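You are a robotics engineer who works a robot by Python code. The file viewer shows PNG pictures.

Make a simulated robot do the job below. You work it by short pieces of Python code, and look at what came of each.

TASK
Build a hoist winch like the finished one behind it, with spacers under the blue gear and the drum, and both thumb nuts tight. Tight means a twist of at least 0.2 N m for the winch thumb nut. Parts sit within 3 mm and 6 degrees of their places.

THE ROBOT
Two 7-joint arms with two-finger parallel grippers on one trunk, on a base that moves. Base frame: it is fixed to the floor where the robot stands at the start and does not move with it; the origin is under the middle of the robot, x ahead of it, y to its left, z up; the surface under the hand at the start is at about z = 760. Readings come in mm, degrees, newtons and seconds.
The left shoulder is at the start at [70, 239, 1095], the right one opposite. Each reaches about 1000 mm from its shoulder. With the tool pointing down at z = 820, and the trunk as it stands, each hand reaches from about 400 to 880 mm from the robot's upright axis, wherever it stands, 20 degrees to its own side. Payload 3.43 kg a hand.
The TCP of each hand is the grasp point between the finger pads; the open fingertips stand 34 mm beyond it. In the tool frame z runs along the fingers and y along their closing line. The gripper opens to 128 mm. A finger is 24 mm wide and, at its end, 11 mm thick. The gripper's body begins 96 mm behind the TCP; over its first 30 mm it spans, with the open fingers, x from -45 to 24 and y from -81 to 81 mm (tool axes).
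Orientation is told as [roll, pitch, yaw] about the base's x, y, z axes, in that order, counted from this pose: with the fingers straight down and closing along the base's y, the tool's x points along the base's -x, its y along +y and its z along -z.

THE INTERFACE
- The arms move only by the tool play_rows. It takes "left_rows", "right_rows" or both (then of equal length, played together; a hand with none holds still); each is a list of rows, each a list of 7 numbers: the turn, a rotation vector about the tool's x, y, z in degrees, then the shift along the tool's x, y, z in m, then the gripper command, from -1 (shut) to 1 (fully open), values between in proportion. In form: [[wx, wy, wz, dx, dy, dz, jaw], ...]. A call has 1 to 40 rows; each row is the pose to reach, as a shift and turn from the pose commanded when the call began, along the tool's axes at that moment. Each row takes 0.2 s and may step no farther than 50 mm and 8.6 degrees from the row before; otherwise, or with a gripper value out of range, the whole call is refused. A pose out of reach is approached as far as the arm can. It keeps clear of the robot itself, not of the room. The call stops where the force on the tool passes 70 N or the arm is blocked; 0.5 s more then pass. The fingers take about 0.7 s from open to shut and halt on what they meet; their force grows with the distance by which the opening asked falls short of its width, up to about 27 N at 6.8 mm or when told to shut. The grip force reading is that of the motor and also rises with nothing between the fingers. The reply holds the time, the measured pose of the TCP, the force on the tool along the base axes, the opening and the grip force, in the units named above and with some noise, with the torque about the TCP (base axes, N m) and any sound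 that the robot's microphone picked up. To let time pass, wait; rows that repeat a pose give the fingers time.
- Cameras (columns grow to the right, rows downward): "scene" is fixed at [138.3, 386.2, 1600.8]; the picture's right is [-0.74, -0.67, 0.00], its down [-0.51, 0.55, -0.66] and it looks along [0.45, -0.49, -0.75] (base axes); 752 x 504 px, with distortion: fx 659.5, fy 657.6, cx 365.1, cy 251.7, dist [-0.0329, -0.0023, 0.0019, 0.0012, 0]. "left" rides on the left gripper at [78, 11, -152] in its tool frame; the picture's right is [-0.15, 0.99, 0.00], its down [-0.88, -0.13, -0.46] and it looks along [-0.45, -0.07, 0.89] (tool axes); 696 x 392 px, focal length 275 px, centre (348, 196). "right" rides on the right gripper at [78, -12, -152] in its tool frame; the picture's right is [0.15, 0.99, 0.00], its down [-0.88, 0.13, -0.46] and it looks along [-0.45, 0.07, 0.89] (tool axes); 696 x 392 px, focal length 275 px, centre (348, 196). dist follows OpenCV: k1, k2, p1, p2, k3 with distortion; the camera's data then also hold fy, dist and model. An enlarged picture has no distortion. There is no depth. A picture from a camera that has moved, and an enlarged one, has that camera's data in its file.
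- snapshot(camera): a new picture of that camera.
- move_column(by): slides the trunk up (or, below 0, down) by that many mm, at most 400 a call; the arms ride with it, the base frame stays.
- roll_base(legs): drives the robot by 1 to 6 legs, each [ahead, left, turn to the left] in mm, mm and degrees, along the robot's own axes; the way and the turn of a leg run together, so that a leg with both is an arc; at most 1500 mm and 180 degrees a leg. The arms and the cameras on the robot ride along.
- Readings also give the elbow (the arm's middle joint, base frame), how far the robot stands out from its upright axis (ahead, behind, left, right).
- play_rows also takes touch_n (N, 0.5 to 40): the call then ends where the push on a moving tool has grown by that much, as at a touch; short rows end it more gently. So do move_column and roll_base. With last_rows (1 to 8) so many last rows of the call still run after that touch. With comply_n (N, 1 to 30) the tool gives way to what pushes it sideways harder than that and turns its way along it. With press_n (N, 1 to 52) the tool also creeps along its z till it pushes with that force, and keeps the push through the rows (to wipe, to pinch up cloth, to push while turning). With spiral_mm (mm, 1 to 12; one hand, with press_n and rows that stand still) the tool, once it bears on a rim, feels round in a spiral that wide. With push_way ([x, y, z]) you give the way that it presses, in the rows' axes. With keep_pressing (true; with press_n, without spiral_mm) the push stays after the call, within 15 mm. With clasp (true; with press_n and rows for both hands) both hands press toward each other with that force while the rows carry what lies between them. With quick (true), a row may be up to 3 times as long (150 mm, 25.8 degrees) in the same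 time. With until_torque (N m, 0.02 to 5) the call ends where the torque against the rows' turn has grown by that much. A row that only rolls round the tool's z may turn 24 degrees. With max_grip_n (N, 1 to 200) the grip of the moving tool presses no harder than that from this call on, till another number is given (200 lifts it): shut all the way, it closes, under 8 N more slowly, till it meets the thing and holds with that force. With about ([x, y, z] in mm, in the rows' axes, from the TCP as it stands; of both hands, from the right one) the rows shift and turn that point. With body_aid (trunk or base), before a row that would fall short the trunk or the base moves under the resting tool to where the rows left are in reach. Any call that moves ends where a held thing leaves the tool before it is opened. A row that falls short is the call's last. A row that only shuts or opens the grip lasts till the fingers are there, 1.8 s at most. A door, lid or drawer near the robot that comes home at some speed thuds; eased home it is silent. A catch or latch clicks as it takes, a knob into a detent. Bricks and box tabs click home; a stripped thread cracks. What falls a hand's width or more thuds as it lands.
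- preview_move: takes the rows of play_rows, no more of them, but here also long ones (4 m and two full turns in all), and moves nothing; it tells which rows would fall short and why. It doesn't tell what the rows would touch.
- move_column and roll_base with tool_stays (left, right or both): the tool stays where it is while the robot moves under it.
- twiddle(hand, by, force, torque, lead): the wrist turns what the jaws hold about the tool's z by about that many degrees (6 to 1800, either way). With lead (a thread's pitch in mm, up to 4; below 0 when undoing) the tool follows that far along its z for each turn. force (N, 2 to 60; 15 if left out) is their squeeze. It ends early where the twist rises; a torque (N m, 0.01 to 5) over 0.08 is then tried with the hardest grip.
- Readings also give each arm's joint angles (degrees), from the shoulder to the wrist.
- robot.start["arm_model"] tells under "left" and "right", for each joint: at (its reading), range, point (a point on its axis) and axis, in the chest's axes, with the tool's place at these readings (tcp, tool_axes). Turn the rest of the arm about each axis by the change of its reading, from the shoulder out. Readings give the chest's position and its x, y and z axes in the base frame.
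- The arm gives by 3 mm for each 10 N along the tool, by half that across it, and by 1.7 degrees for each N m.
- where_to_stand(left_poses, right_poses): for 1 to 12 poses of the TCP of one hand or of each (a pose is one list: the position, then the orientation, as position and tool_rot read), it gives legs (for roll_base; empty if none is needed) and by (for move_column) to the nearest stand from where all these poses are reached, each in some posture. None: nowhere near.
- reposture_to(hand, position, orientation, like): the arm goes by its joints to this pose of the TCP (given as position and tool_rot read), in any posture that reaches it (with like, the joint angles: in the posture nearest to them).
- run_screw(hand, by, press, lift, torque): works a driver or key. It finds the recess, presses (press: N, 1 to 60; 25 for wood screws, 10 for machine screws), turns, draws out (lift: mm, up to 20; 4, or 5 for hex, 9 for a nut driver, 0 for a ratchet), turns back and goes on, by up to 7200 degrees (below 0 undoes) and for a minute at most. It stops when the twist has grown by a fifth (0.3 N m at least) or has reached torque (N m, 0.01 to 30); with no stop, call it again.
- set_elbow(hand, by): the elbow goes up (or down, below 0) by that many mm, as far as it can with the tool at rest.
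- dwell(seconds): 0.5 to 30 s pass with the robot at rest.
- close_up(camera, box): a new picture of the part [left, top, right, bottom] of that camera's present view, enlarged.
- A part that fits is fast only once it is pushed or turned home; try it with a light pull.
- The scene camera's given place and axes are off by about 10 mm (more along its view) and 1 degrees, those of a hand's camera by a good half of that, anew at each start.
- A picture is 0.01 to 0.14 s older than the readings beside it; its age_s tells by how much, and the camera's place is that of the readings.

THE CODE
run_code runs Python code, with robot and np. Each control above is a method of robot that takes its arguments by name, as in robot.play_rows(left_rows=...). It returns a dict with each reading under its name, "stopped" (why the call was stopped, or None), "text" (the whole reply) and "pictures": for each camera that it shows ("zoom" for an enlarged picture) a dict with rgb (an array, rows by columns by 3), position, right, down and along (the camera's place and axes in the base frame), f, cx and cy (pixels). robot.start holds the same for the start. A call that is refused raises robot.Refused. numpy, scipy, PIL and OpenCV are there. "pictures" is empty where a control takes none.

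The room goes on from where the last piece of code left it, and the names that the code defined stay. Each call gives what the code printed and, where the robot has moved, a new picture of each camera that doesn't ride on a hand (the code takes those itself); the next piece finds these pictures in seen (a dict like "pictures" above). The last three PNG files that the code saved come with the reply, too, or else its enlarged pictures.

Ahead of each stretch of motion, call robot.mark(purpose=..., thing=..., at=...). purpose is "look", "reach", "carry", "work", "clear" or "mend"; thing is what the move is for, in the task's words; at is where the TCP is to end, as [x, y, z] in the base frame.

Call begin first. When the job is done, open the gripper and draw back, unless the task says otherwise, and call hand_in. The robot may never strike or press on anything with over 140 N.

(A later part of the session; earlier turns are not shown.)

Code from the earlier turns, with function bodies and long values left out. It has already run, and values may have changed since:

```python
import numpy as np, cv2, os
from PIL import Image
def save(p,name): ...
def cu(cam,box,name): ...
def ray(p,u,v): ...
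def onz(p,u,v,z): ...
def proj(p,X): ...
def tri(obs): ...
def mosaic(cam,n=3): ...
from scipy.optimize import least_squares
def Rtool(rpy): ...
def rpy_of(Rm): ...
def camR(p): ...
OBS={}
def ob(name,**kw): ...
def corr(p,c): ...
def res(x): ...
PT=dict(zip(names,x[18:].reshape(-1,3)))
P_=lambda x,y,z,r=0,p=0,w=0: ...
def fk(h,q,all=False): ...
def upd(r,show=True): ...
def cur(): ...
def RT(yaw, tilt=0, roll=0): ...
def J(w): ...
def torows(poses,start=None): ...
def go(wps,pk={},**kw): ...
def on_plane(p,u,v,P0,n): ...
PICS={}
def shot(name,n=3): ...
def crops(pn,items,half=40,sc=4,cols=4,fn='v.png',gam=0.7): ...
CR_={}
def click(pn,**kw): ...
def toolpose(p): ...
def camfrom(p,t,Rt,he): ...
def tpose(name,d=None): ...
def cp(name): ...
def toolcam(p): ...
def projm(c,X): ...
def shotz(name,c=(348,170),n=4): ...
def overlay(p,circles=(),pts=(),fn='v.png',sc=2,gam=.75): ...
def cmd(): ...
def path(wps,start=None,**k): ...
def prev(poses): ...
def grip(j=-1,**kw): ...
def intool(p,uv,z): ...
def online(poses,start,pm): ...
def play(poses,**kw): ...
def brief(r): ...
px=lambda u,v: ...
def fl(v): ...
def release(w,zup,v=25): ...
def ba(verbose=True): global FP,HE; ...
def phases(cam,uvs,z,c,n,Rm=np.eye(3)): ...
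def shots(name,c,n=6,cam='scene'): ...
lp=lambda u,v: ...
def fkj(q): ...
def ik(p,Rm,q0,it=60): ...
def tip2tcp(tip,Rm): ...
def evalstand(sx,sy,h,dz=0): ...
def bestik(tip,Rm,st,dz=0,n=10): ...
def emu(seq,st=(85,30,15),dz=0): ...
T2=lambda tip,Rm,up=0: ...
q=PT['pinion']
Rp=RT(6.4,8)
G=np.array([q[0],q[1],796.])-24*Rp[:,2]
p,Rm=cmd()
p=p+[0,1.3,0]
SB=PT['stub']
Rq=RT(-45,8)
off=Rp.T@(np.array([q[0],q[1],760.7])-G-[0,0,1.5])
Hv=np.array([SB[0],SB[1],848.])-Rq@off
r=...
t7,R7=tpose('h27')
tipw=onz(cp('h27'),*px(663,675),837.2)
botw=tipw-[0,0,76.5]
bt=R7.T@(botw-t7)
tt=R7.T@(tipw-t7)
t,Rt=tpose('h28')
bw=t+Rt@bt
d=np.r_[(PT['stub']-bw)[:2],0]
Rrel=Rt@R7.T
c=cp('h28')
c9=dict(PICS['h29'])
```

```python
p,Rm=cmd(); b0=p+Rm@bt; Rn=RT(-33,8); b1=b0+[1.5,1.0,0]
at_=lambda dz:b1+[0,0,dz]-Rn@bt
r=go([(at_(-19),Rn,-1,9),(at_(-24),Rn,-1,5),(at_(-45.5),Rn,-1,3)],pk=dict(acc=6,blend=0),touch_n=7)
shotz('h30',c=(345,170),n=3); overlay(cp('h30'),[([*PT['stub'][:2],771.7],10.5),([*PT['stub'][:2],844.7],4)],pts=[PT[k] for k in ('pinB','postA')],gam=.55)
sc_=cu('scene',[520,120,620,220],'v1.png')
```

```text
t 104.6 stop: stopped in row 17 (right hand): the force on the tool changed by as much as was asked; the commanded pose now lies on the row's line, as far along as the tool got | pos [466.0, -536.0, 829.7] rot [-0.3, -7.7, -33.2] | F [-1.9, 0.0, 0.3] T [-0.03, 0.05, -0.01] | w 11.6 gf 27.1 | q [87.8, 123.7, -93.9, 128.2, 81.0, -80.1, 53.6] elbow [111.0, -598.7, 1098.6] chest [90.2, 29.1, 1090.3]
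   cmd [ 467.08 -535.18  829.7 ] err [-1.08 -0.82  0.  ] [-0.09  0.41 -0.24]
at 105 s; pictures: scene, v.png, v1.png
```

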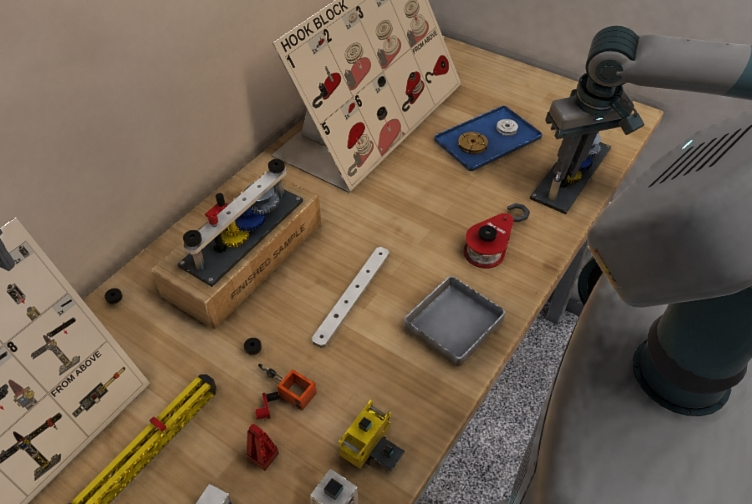

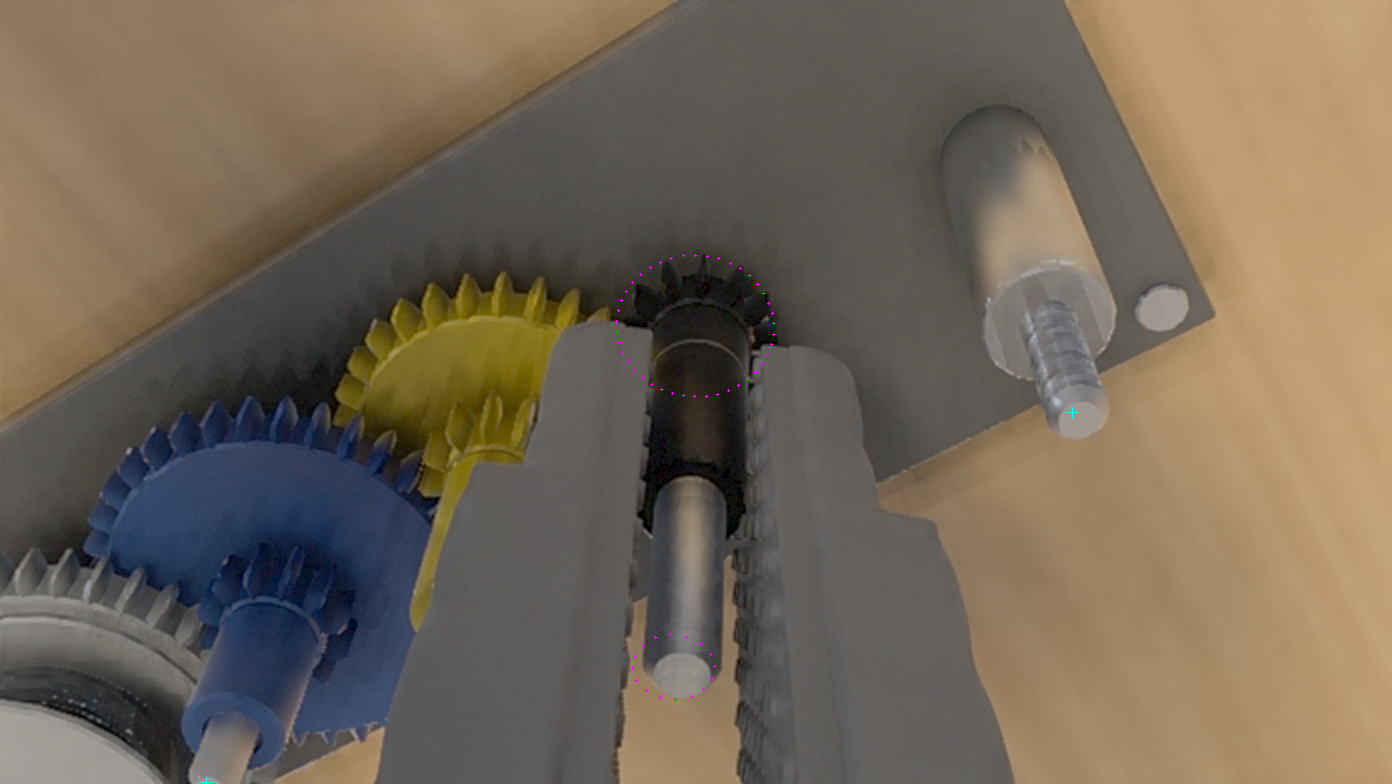

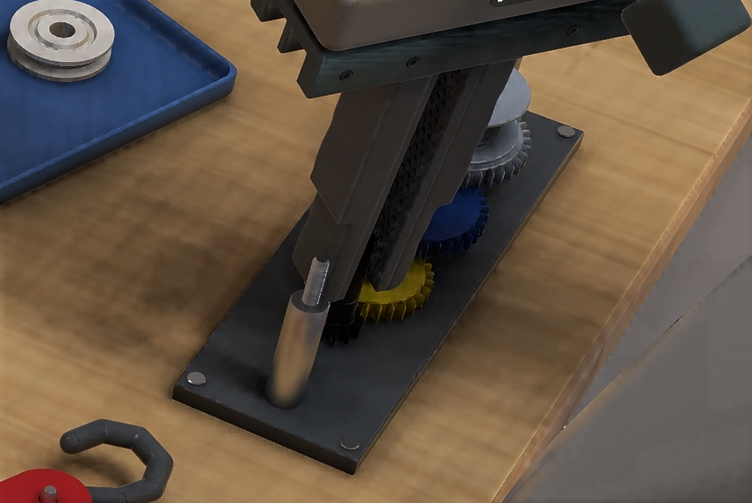

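```python
p,Rm=cmd()
robot.mark(purpose='clear',thing='black pinion',at=fl([p[0],p[1],895]))
release(17.5,0)
BR=np.array([PT['br%d'%i] for i in range(6)]); bc=(BR[0]+BR[5])/2; bd=np.linalg.svd((BR-BR.mean(0))[:,:2])[2][0]; bd*=np.sign(bd[1]); BY=np.degrees(np.arctan2(bd[1],bd[0])); print(bc,BY,(BR-bc)[:,:2]@bd)
PL=np.array([PT[k] for k in ('postA','stub','pinY','pinB','pinD','postB')]); pc=(PL[0]+PL[5])/2; pd=np.linalg.svd((PL-PL.mean(0))[:,:2])[2][0]; pd*=np.sign(pd[1]); ROW=np.degrees(np.arctan2(pd[1],pd[0])); print(pc,ROW,(PL-pc)[:,:2]@pd,(PL-pc)[:,:2]@[-pd[1],pd[0]])
robot.mark(purpose='reach',thing='bridge',at=fl([bc[0],bc[1],796]))
r=go([((p[0],p[1],888),Rm,J(17.5),28),((p[0],p[1],925),Rm,J(20)),((575,-330,905),RT(40,3),J(32)),((bc[0],bc[1],880),RT(BY),J(40)),((bc[0],bc[1],822),RT(BY),J(38),20)],pk=dict(blend=35,v=47,wv=8.2))
m=shot('h31'); Image.fromarray(m['rgb']).resize((1392,784),Image.LANCZOS).save('v.png')
crops('h31',['br0','br1','br2','br3','br4','br5'],half=30,sc=5,cols=3,fn='v1.png')
sc_=cu('scene',[520,100,620,220],'v2.png')
```

```text
t 105.5 stop: None | pos [466.6, -536.4, 827.7] rot [0.1, -8.0, -32.7] | F [0.4, 1.0, -0.2] T [0.0, 0.02, 0.0] | w 17.9 gf 0.1 | q [87.8, 123.9, -94.0, 128.3, 80.8, -79.6, 53.1] elbow [112.4, -599.7, 1095.9] chest [90.7, 29.0, 1090.4]
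    right_mean force : [-0.37, -0.11, 0.31]
   cmd [ 467.08 -535.18  829.7 ] err [-0.48 -1.22 -2.  ] [ 0.08 -0.05  0.31]
[595.47 -94.51 768.22] 102.05965658745255 [ 96.05  51.98  20.49 -15.55 -51.58 -96.05]
[ 473.89 -589.8   834.67] 96.23135580563356 [ 96.02  51.92  20.43 -15.53 -51.46 -96.02] [ 0.02 -0.15 -0.05 -0.08 -0.07 -0.02]
t 111.3 stop: None | pos [593.8, -96.3, 821.0] rot [0.2, 0.1, 102.0] | F [-0.2, -0.2, -0.3] T [-0.03, 0.01, -0.02] | w 38.6 gf 0.2 | q [79.0, 54.6, -82.1, 131.4, 84.4, -93.4, -10.9] elbow [565.6, -431.5, 1041.4] chest [93.3, 30.6, 1090.1]
   cmd [595.47 -94.51 822.  ] err [-1.67 -1.79 -1.  ] [-0.14  0.17 -0.06]
at 111 s; pictures: scene, v.png, v1.png, v2.png
```

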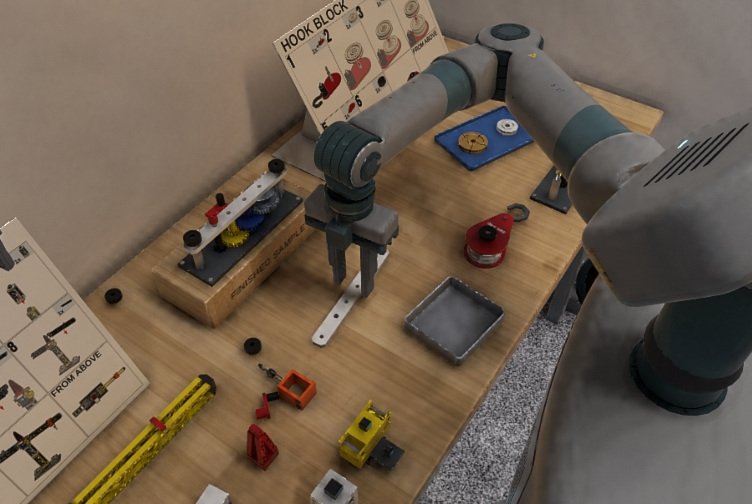

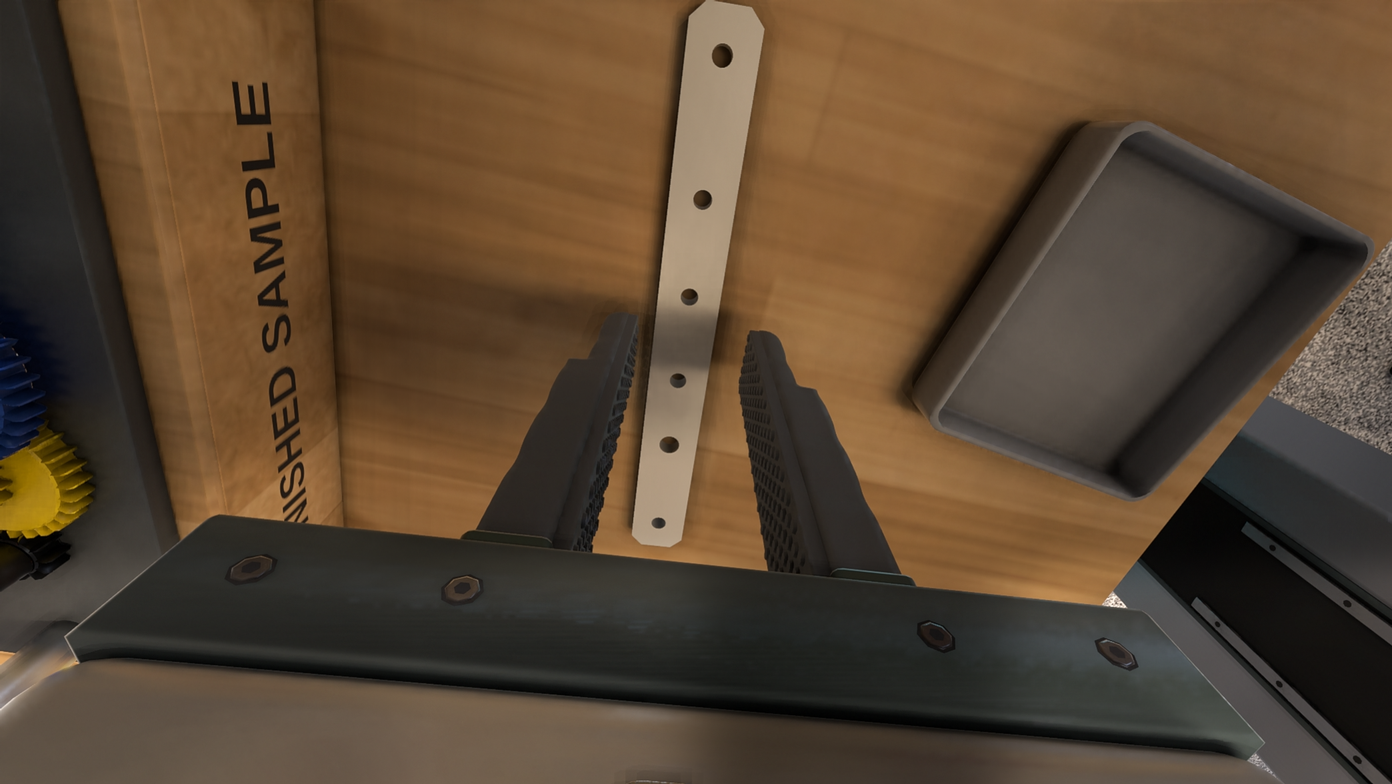

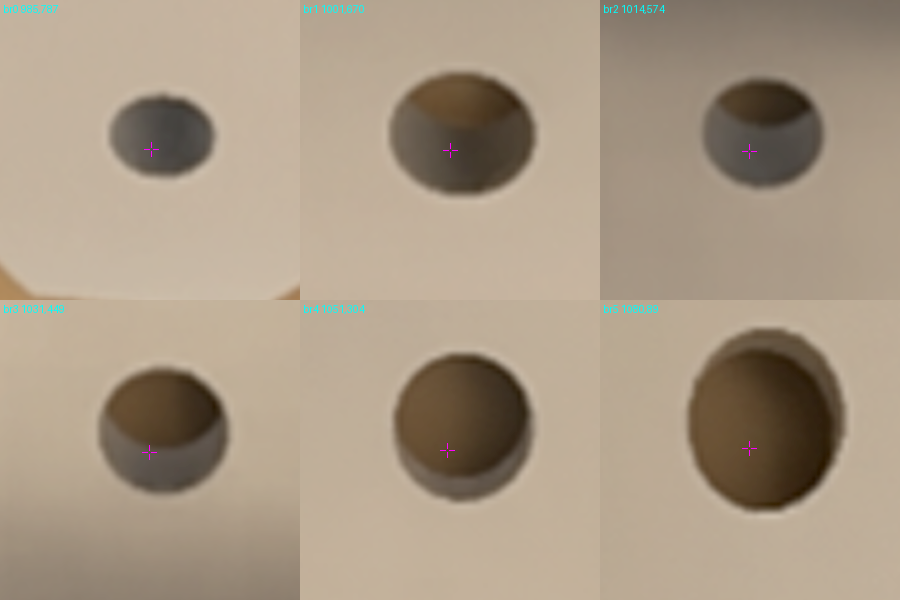

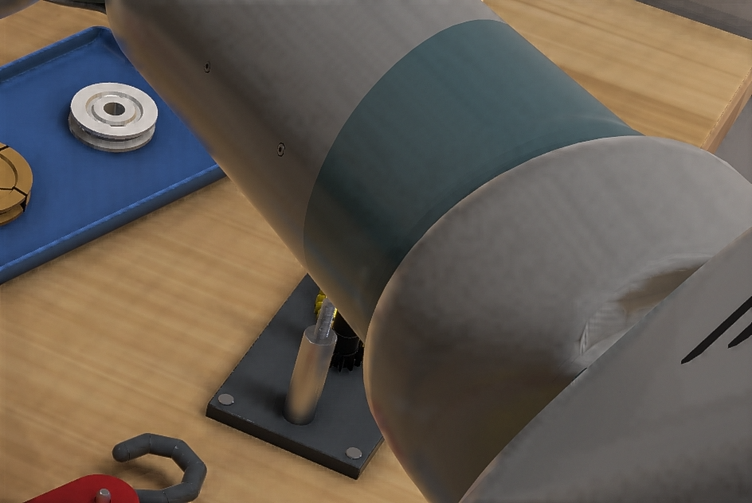

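```python
click('h31',br0=(162,137),br1=(463,134),br2=(763,133),br3=(164,431),br4=(464,427),br5=(766,420))
SD=ba(); t,Rt=tpose('h31'); e=t-cmd()[0]; print('true-cmd',e,rpy_of(Rt))
BR=np.array([PT['br%d'%i] for i in range(6)]); bc=(BR[0]+BR[5])/2; print(bc)
G=np.array([bc[0],bc[1],796.0])-e*[.8,.8,1]
r=go([(G+[0,0,8],RT(BY),J(33),10),(G,RT(BY),J(31),4)],pk=dict(acc=7,blend=0))
r=grip()
assert 17<r['right_grip_width']<27
m=shot('h32'); crops('h32',['br0','br1','br2','br3','br4','br5'],half=30,sc=5,cols=3,fn='v1.png')
Hv=np.array([pc[0],pc[1],796+(852-760.6)])-e
robot.mark(purpose='carry',thing='bridge',at=fl([pc[0],pc[1],850]))
r=go([(G+[0,0,120],RT(BY),-1),((560,-400,915),RT(99),-1),(Hv+[0,0,28],RT(ROW),-1),(Hv,RT(ROW),-1,15)],pk=dict(blend=40,v=42))
m=shot('h33'); Image.fromarray(m['rgb']).resize((1392,784),Image.LANCZOS).save('v.png')
sc_=cu('scene',[520,90,640,220],'v2.png')
```

```text
cost 52.3 HE [-0.47  3.5  -0.83  0.42 -0.01  0.5 ] sd [0.35 0.2  0.99 0.06 0.04 0.04] FP [11.42  0.94 33.94]
  h5 [ 0.3  -0.45 -0.17 -0.01 -0.01 -0.01]
  h6 [-0.56 -0.26 -0.44  0.01 -0.   -0.01]
  h7 [-0.84 -0.67 -0.42 -0.01  0.   -0.01]
  h9 [-0.55  0.27  0.52  0.01  0.01  0.04]
true-cmd [-2.19 -0.93 -1.22] [  0.19   0.06 102.  ]
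[595.51 -94.68 768.38]
t 113.0 stop: None | pos [597.3, -95.1, 795.3] rot [-0.3, -0.2, 102.0] | F [0.9, 0.1, -0.2] T [0.0, -0.02, 0.0] | w 30.7 gf 0.0 | q [76.3, 54.6, -83.3, 130.5, 80.8, -91.4, -11.8] elbow [561.0, -435.1, 1028.1] chest [93.3, 30.6, 1090.1]
   cmd [597.26 -93.94 797.22] err [ 0.04 -1.16 -1.92] [ 0.26 -0.25 -0.06]
t 113.7 stop: None | pos [596.9, -95.0, 795.2] rot [-0.1, 0.1, 102.0] | F [1.0, 0.6, -0.6] T [0.03, 0.0, -0.01] | w 23.4 gf 26.9 | q [76.4, 54.5, -83.3, 130.6, 80.7, -91.6, -11.5] elbow [560.6, -430.4, 1031.4] chest [93.3, 30.6, 1090.1]
    right_mean force : [-0.32, 0.14, 0.28]
   cmd [597.26 -93.94 797.22] err [-0.36 -1.06 -2.02] [-0.08 -0.12 -0.06]
t 118.2 stop: None | pos [475.7, -590.6, 886.7] rot [-0.1, -0.2, 96.2] | F [0.1, -0.7, -0.8] T [-0.02, 0.0, 0.01] | w 23.4 gf 26.7 | q [85.0, 120.4, -81.3, 113.1, 94.1, -92.8, -88.2] elbow [136.0, -604.9, 1106.4] chest [91.0, 28.7, 1083.7]
   cmd [ 476.09 -588.87  888.62] err [-0.39 -1.73 -1.92] [ 0.21 -0.08 -0.03]
at 118 s; pictures: scene, v1.png, v.png, v2.png
```

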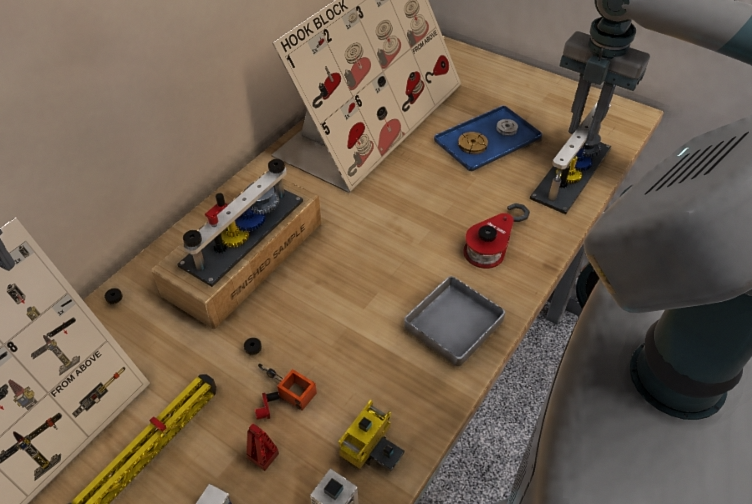

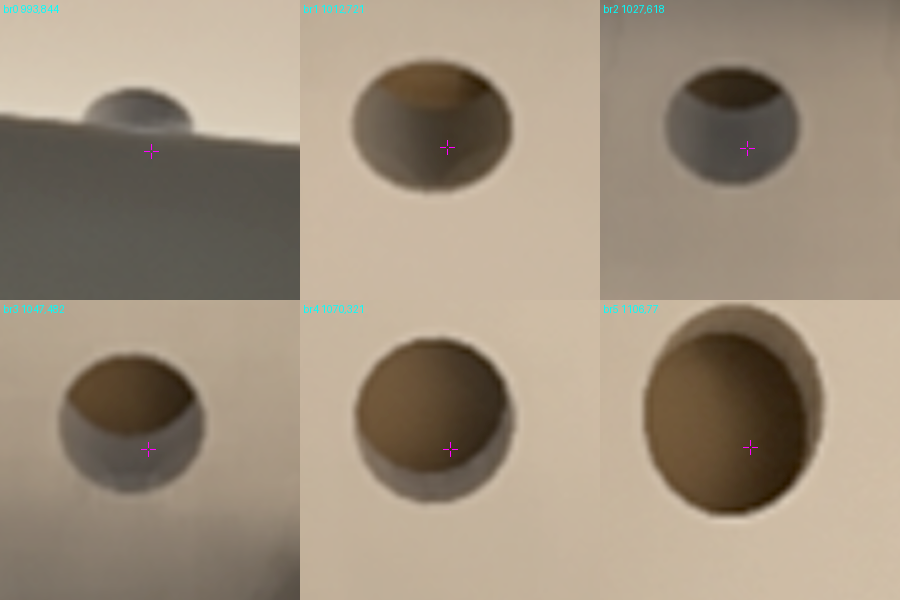

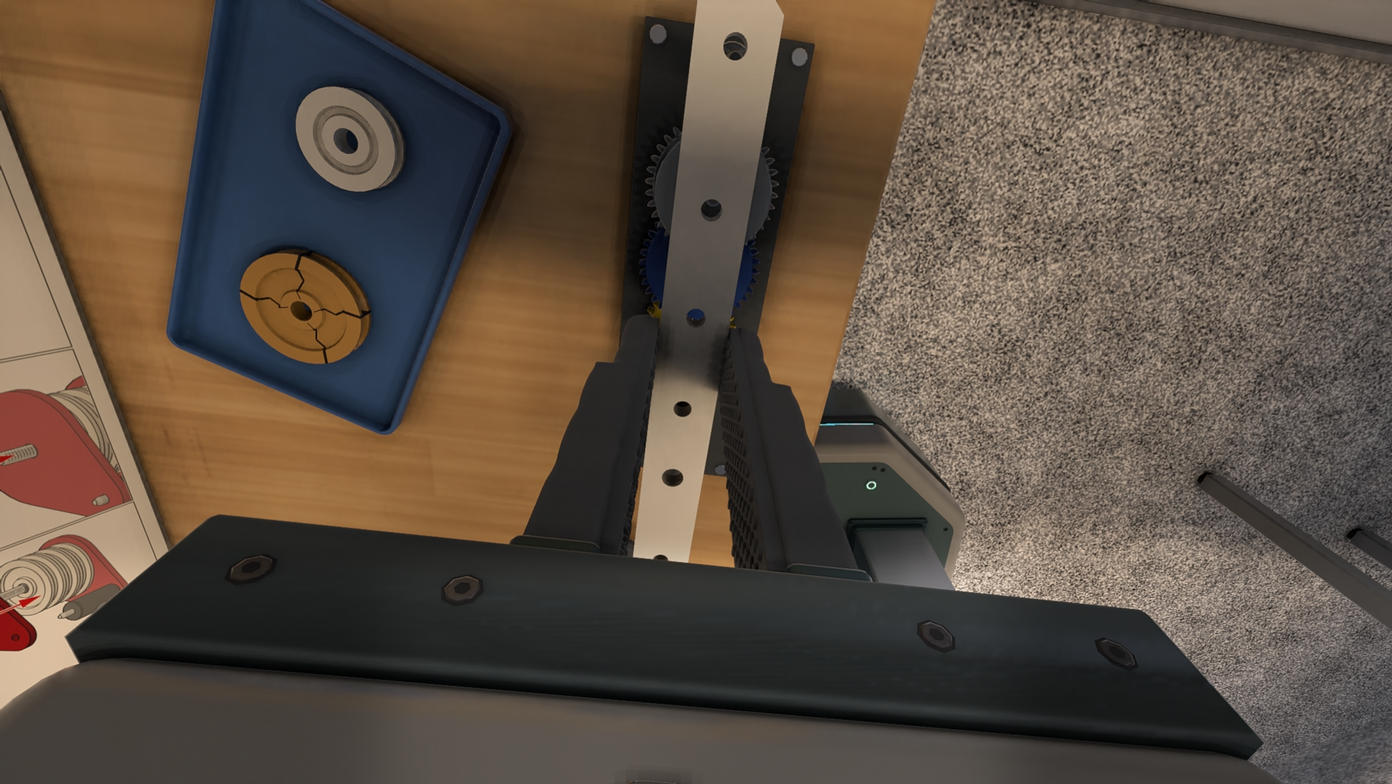

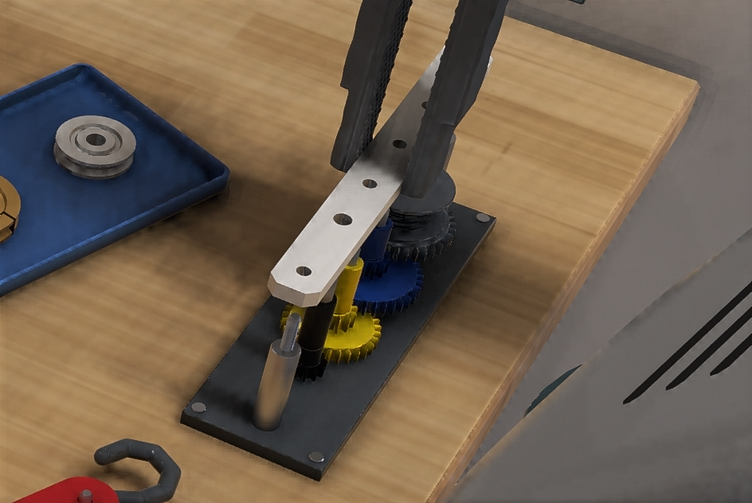

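```python
crops('h33',['sc2','sc3','sc1',('H1',(1009,717)),('H2',(1024,614)),('H3',(1044,476)),('H4',(1067,314)),('H5',(1103,69))],half=30,sc=5,cols=4,fn='v1.png',gam=.6)
shots('s2',(568,170),n=7); SB=PT['stub']
overlay(cp('s2'),[([*SB[:2],771.7],10.5),([*SB[:2],814],6.4),([*SB[:2],785.2],6.4),([*PT['pinY'][:2],814],6.4)],pts=[PT['postA'],PT['sc0'],PT['sc1']],fn='v2.png',gam=.6)
```

```text
at 118 s; pictures: v1.png, v2.png
```

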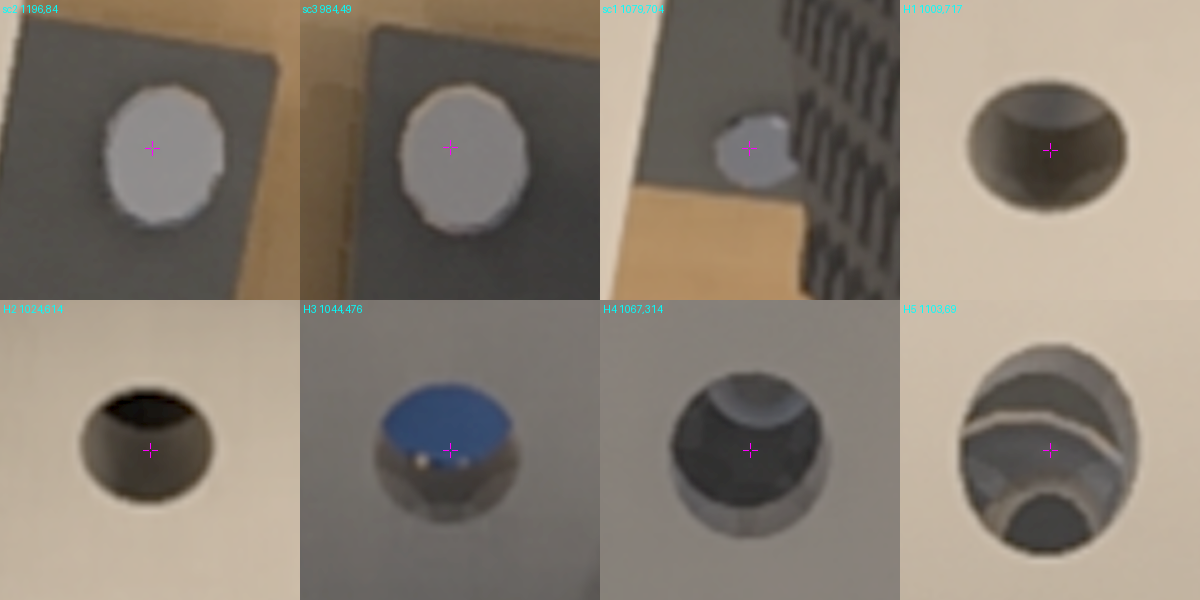

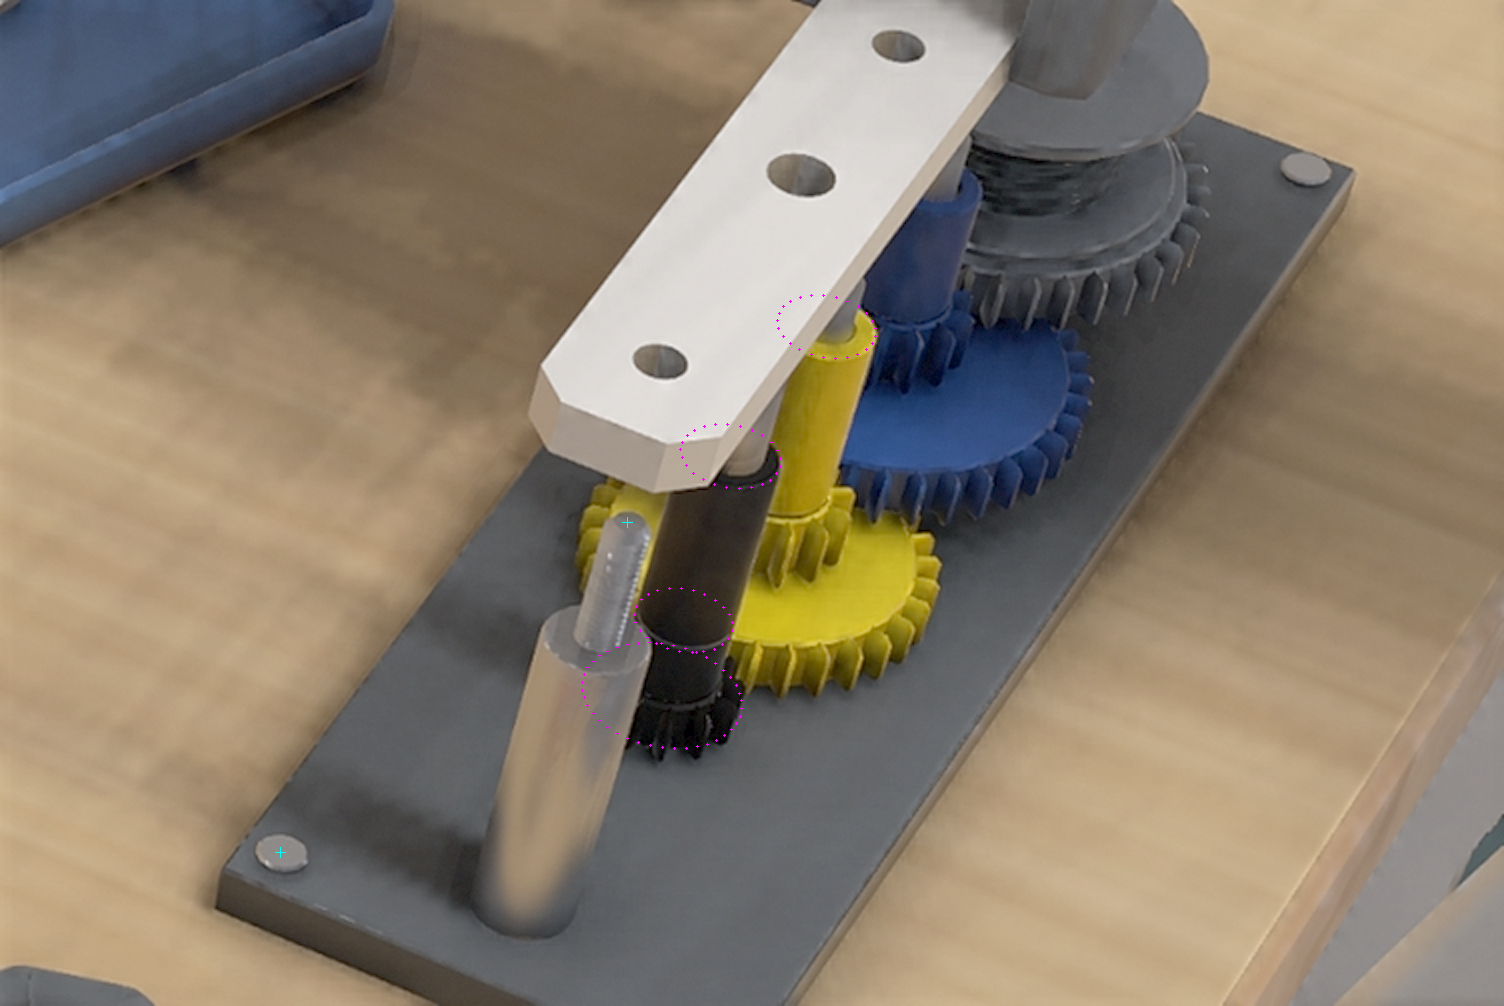

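```python
click('h33',sc2=(164,155),sc3=(464,160),sc1=(760,152),H1=(1048,146),H2=(147,446),H3=(447,453),H4=(750,455),H5=(1049,450))
HU={k:OBS.pop(k)['h33'] for k in ('H1','H2','H3','H4','H5')}
OBS['postB']['h33']=tuple(CR_['h33']['c']['H5']+(np.array([1047-900,535-300])-150)/5)
SD=ba()
ss=np.array([96.03,51.95,20.45,-15.55,-51.5,-96.03])
def fitbridge(obs,x0):
    def holes(x):
        d=np.array([np.cos(np.radians(x[3]))*np.cos(np.radians(x[4])),np.sin(np.radians(x[3]))*np.cos(np.radians(x[4])),np.sin(np.radians(x[4]))]); return x[:3]+ss[:,None]*d
    f=lambda x:np.concatenate([proj(c,holes(x)[i])-uv for c,i,uv in obs])
    s=least_squares(f,x0); return s.x,holes(s.x),s.fun
obs=[(cp('h33'),int(k[1]),u) for k,u in HU.items()]+[(cp('s2'),0,px(660,361)),(cp('s2'),1,px(801,175)),(cp('s2'),2,px(898,46))]
xb,Hh,e=fitbridge(obs,np.r_[pc[:2],860,ROW,0]); print(xb,e)
PL=np.array([PT[k] for k in ('postA','stub','pinY','pinB','pinD','postB')]); print(PL[:,:2]-Hh[:,:2])
print(fitbridge(obs[:5],xb)[0], tpose('h33')[0],rpy_of(tpose('h33')[1]))
```

```text
cost 55.7 HE [-0.5   3.48 -0.91  0.45 -0.01  0.51] sd [0.33 0.2  1.   0.06 0.04 0.04] FP [11.48  0.95 33.96]
  h5 [ 0.27 -0.45 -0.17 -0.01 -0.01 -0.01]
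  h6 [-0.62 -0.26 -0.46  0.01 -0.   -0.01]
  h7 [-0.84 -0.7  -0.48 -0.02  0.   -0.01]
  h9 [-0.58  0.25  0.55  0.01  0.02  0.04]
[ 475.66 -590.53  859.46   96.23    0.38] [ 0.49  0.98  0.64  0.32  0.39 -0.12  0.12 -0.31 -0.14 -0.76 -0.27 -0.   -0.62  0.01 -0.76  0.39]
[[-1.81  0.6 ]
 [-1.68  0.62]
 [-1.76  0.63]
 [-1.73  0.68]
 [-1.75  0.73]
 [-1.76  0.65]]
[ 475.74 -590.41  859.14   96.15    0.16] [ 475.5  -590.23  886.54] [-0.1  -0.11 96.15]
at 118 s; pictures: none, as the robot has not moved
```

```python
p,Rm=cmd(); p=p+[-1.6,.6,0]; Rn=RT(ROW,-.15)
r=go([(p+[0,0,-3],Rn,-1,2.5),(p+[0,0,-30],Rn,-1,3),(p+[0,0,-38.5],Rn,-1,2.5)],pk=dict(acc=6,blend=0),touch_n=8)
m=shot('h34'); Image.fromarray(m['rgb'][:900,700:1400]).resize((1050,1350),Image.LANCZOS).save('v.png')
shots('s3',(578,160),n=5); overlay(cp('s3'),fn='v2.png',gam=.6)
```

```text
t 121.3 stop: None | pos [475.8, -590.0, 850.7] rot [-0.2, -0.1, 96.2] | F [0.2, -0.8, 2.3] T [0.25, 0.02, -0.01] | w 23.4 gf 27.4 | q [84.5, 120.8, -87.1, 113.8, 91.8, -86.8, -88.2] elbow [133.2, -603.9, 1103.8] chest [91.0, 28.9, 1083.8]
   cmd [ 474.49 -588.27  850.12] err [ 1.31 -1.73  0.58] [ 0.27 -0.17 -0.03]
at 121 s; pictures: scene, v.png, v2.png
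```

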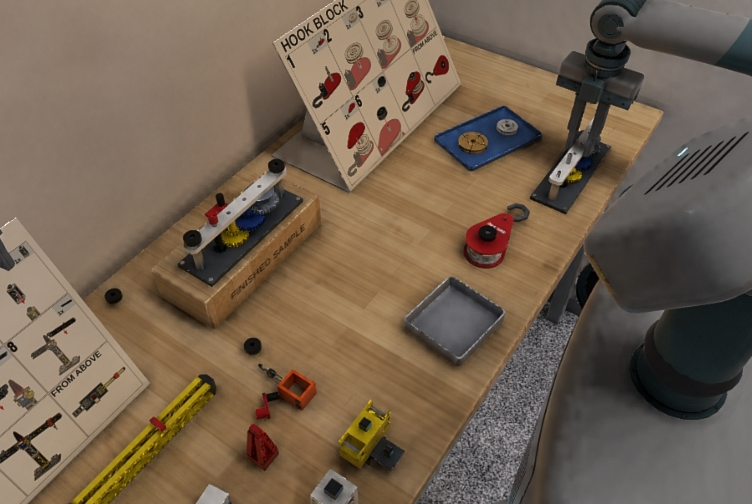

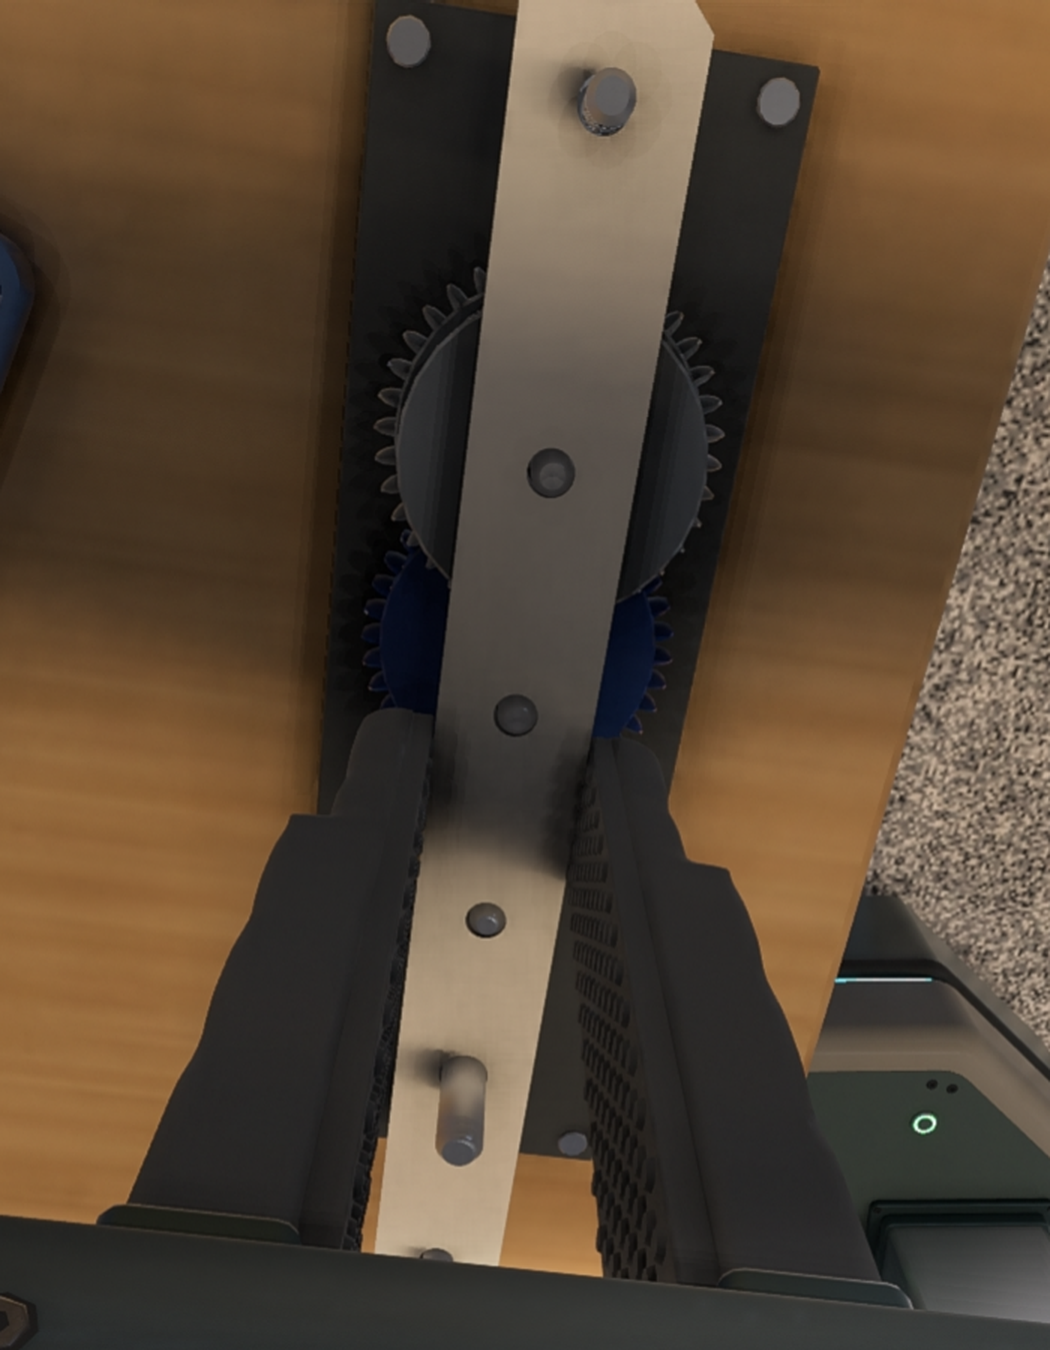

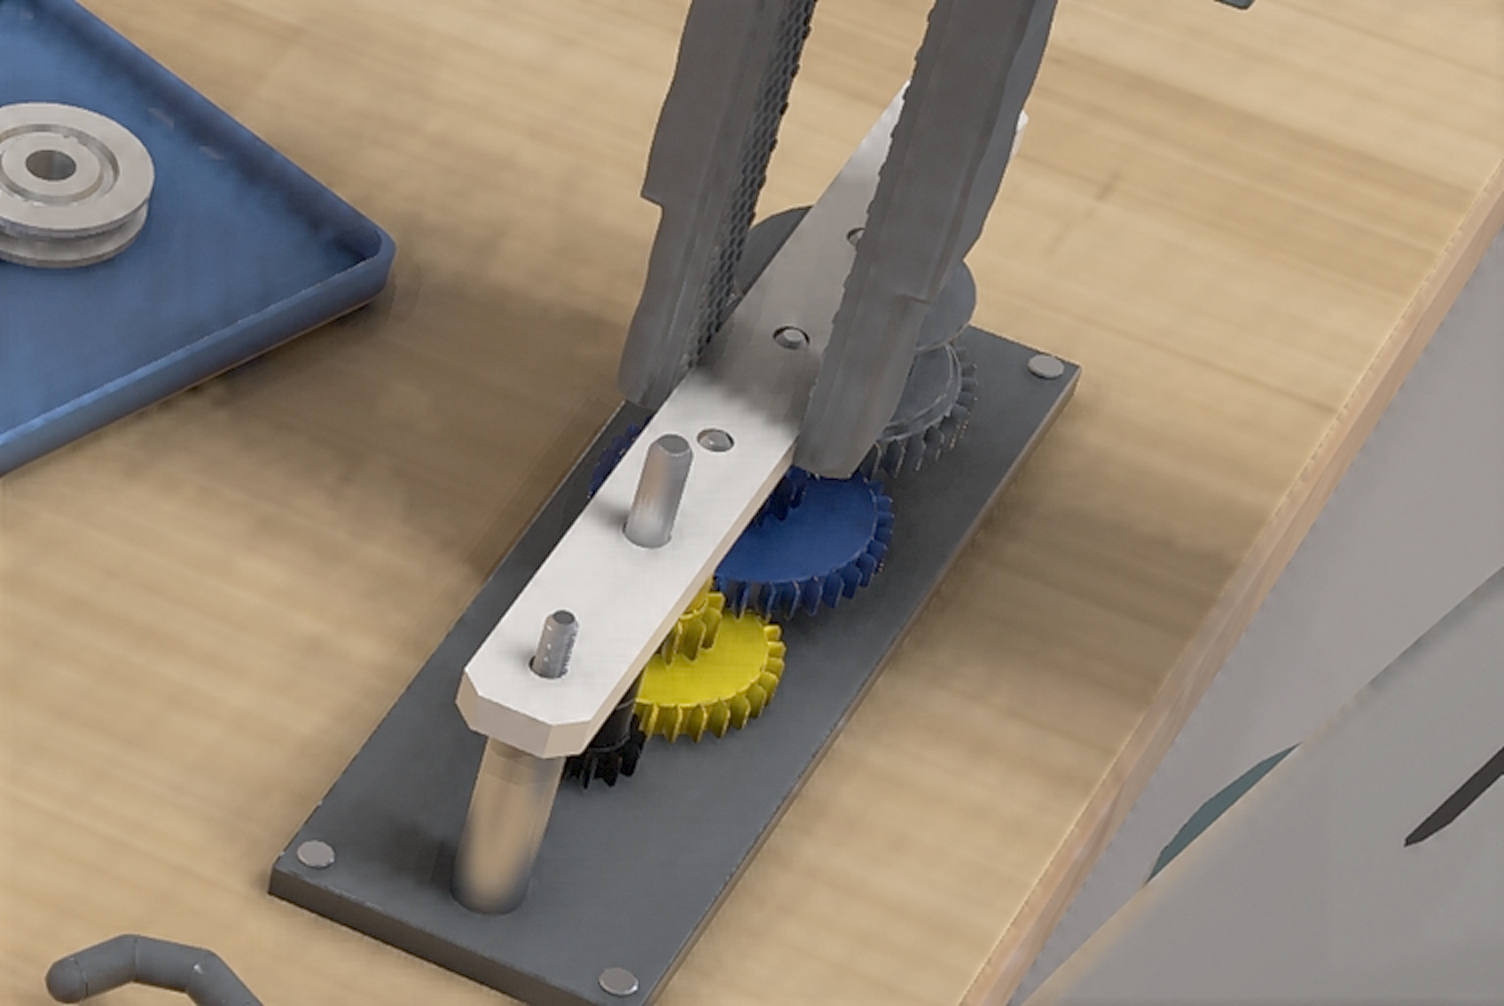

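```python
print('hook tip',onz(cp('h24'),1112*1.5,55*1.5,773),'boom end',onz(cp('h24'),1140*1.5,150*1.5,765))
p,Rm=cmd(); n1=PT['nut1']; EO=np.array([-.8,-1.2,-1.5])
robot.mark(purpose='clear',thing='bridge',at=fl([p[0],p[1],900]))
release(33,0)
G=np.array([n1[0],n1[1],798.])-EO
robot.mark(purpose='reach',thing='thumb nut',at=fl([n1[0],n1[1],798]))
r=go([((p[0],p[1],885),Rm,J(33),25),((p[0]+10,p[1],915),Rm,J(34)),((600,-300,905),RT(108),J(38)),(G+[0,0,85],RT(128),J(40)),(G+[0,0,25],RT(128),J(40),18)],pk=dict(blend=35,v=47))
shotz('h35',n=3); overlay(cp('h35'),[(n1,13),(n1,3.5),(n1-[0,0,14.5],13)],fn='v.png',gam=.55)
shots('s4',(570,165),n=6); overlay(cp('s4'),fn='v2.png',gam=.6)
```

```text
hook tip [607.61 101.63 773.  ] boom end [642.81 161.76 765.  ]
t 122.0 stop: None | pos [475.7, -590.1, 850.3] rot [-0.2, -0.1, 96.2] | F [0.1, -0.7, -1.2] T [0.02, 0.02, 0.04] | w 33.5 gf 0.2 | q [84.4, 120.7, -87.3, 113.8, 91.7, -86.6, -88.1] elbow [136.7, -605.5, 1103.9] chest [90.9, 28.8, 1083.7]
    right_mean force : [-0.14, 0.19, 0.48]
   cmd [ 474.49 -588.27  850.12] err [ 1.21 -1.83  0.18] [ 0.27 -0.17 -0.03]
t 127.5 stop: None | pos [642.4, 80.5, 822.8] rot [-0.1, 0.2, 128.1] | F [0.3, 0.5, 0.0] T [-0.03, 0.0, 0.02] | w 38.8 gf 0.0 | q [80.5, 28.9, -81.1, 110.6, 83.2, -96.9, -32.4] elbow [636.4, -254.6, 1025.7] chest [93.4, 31.4, 1084.9]
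   cmd [642.07  81.71 824.5 ] err [ 0.33 -1.21 -1.7 ] [-0.1 -0.2  0.1]
at 128 s; pictures: scene, v.png, v2.png
```

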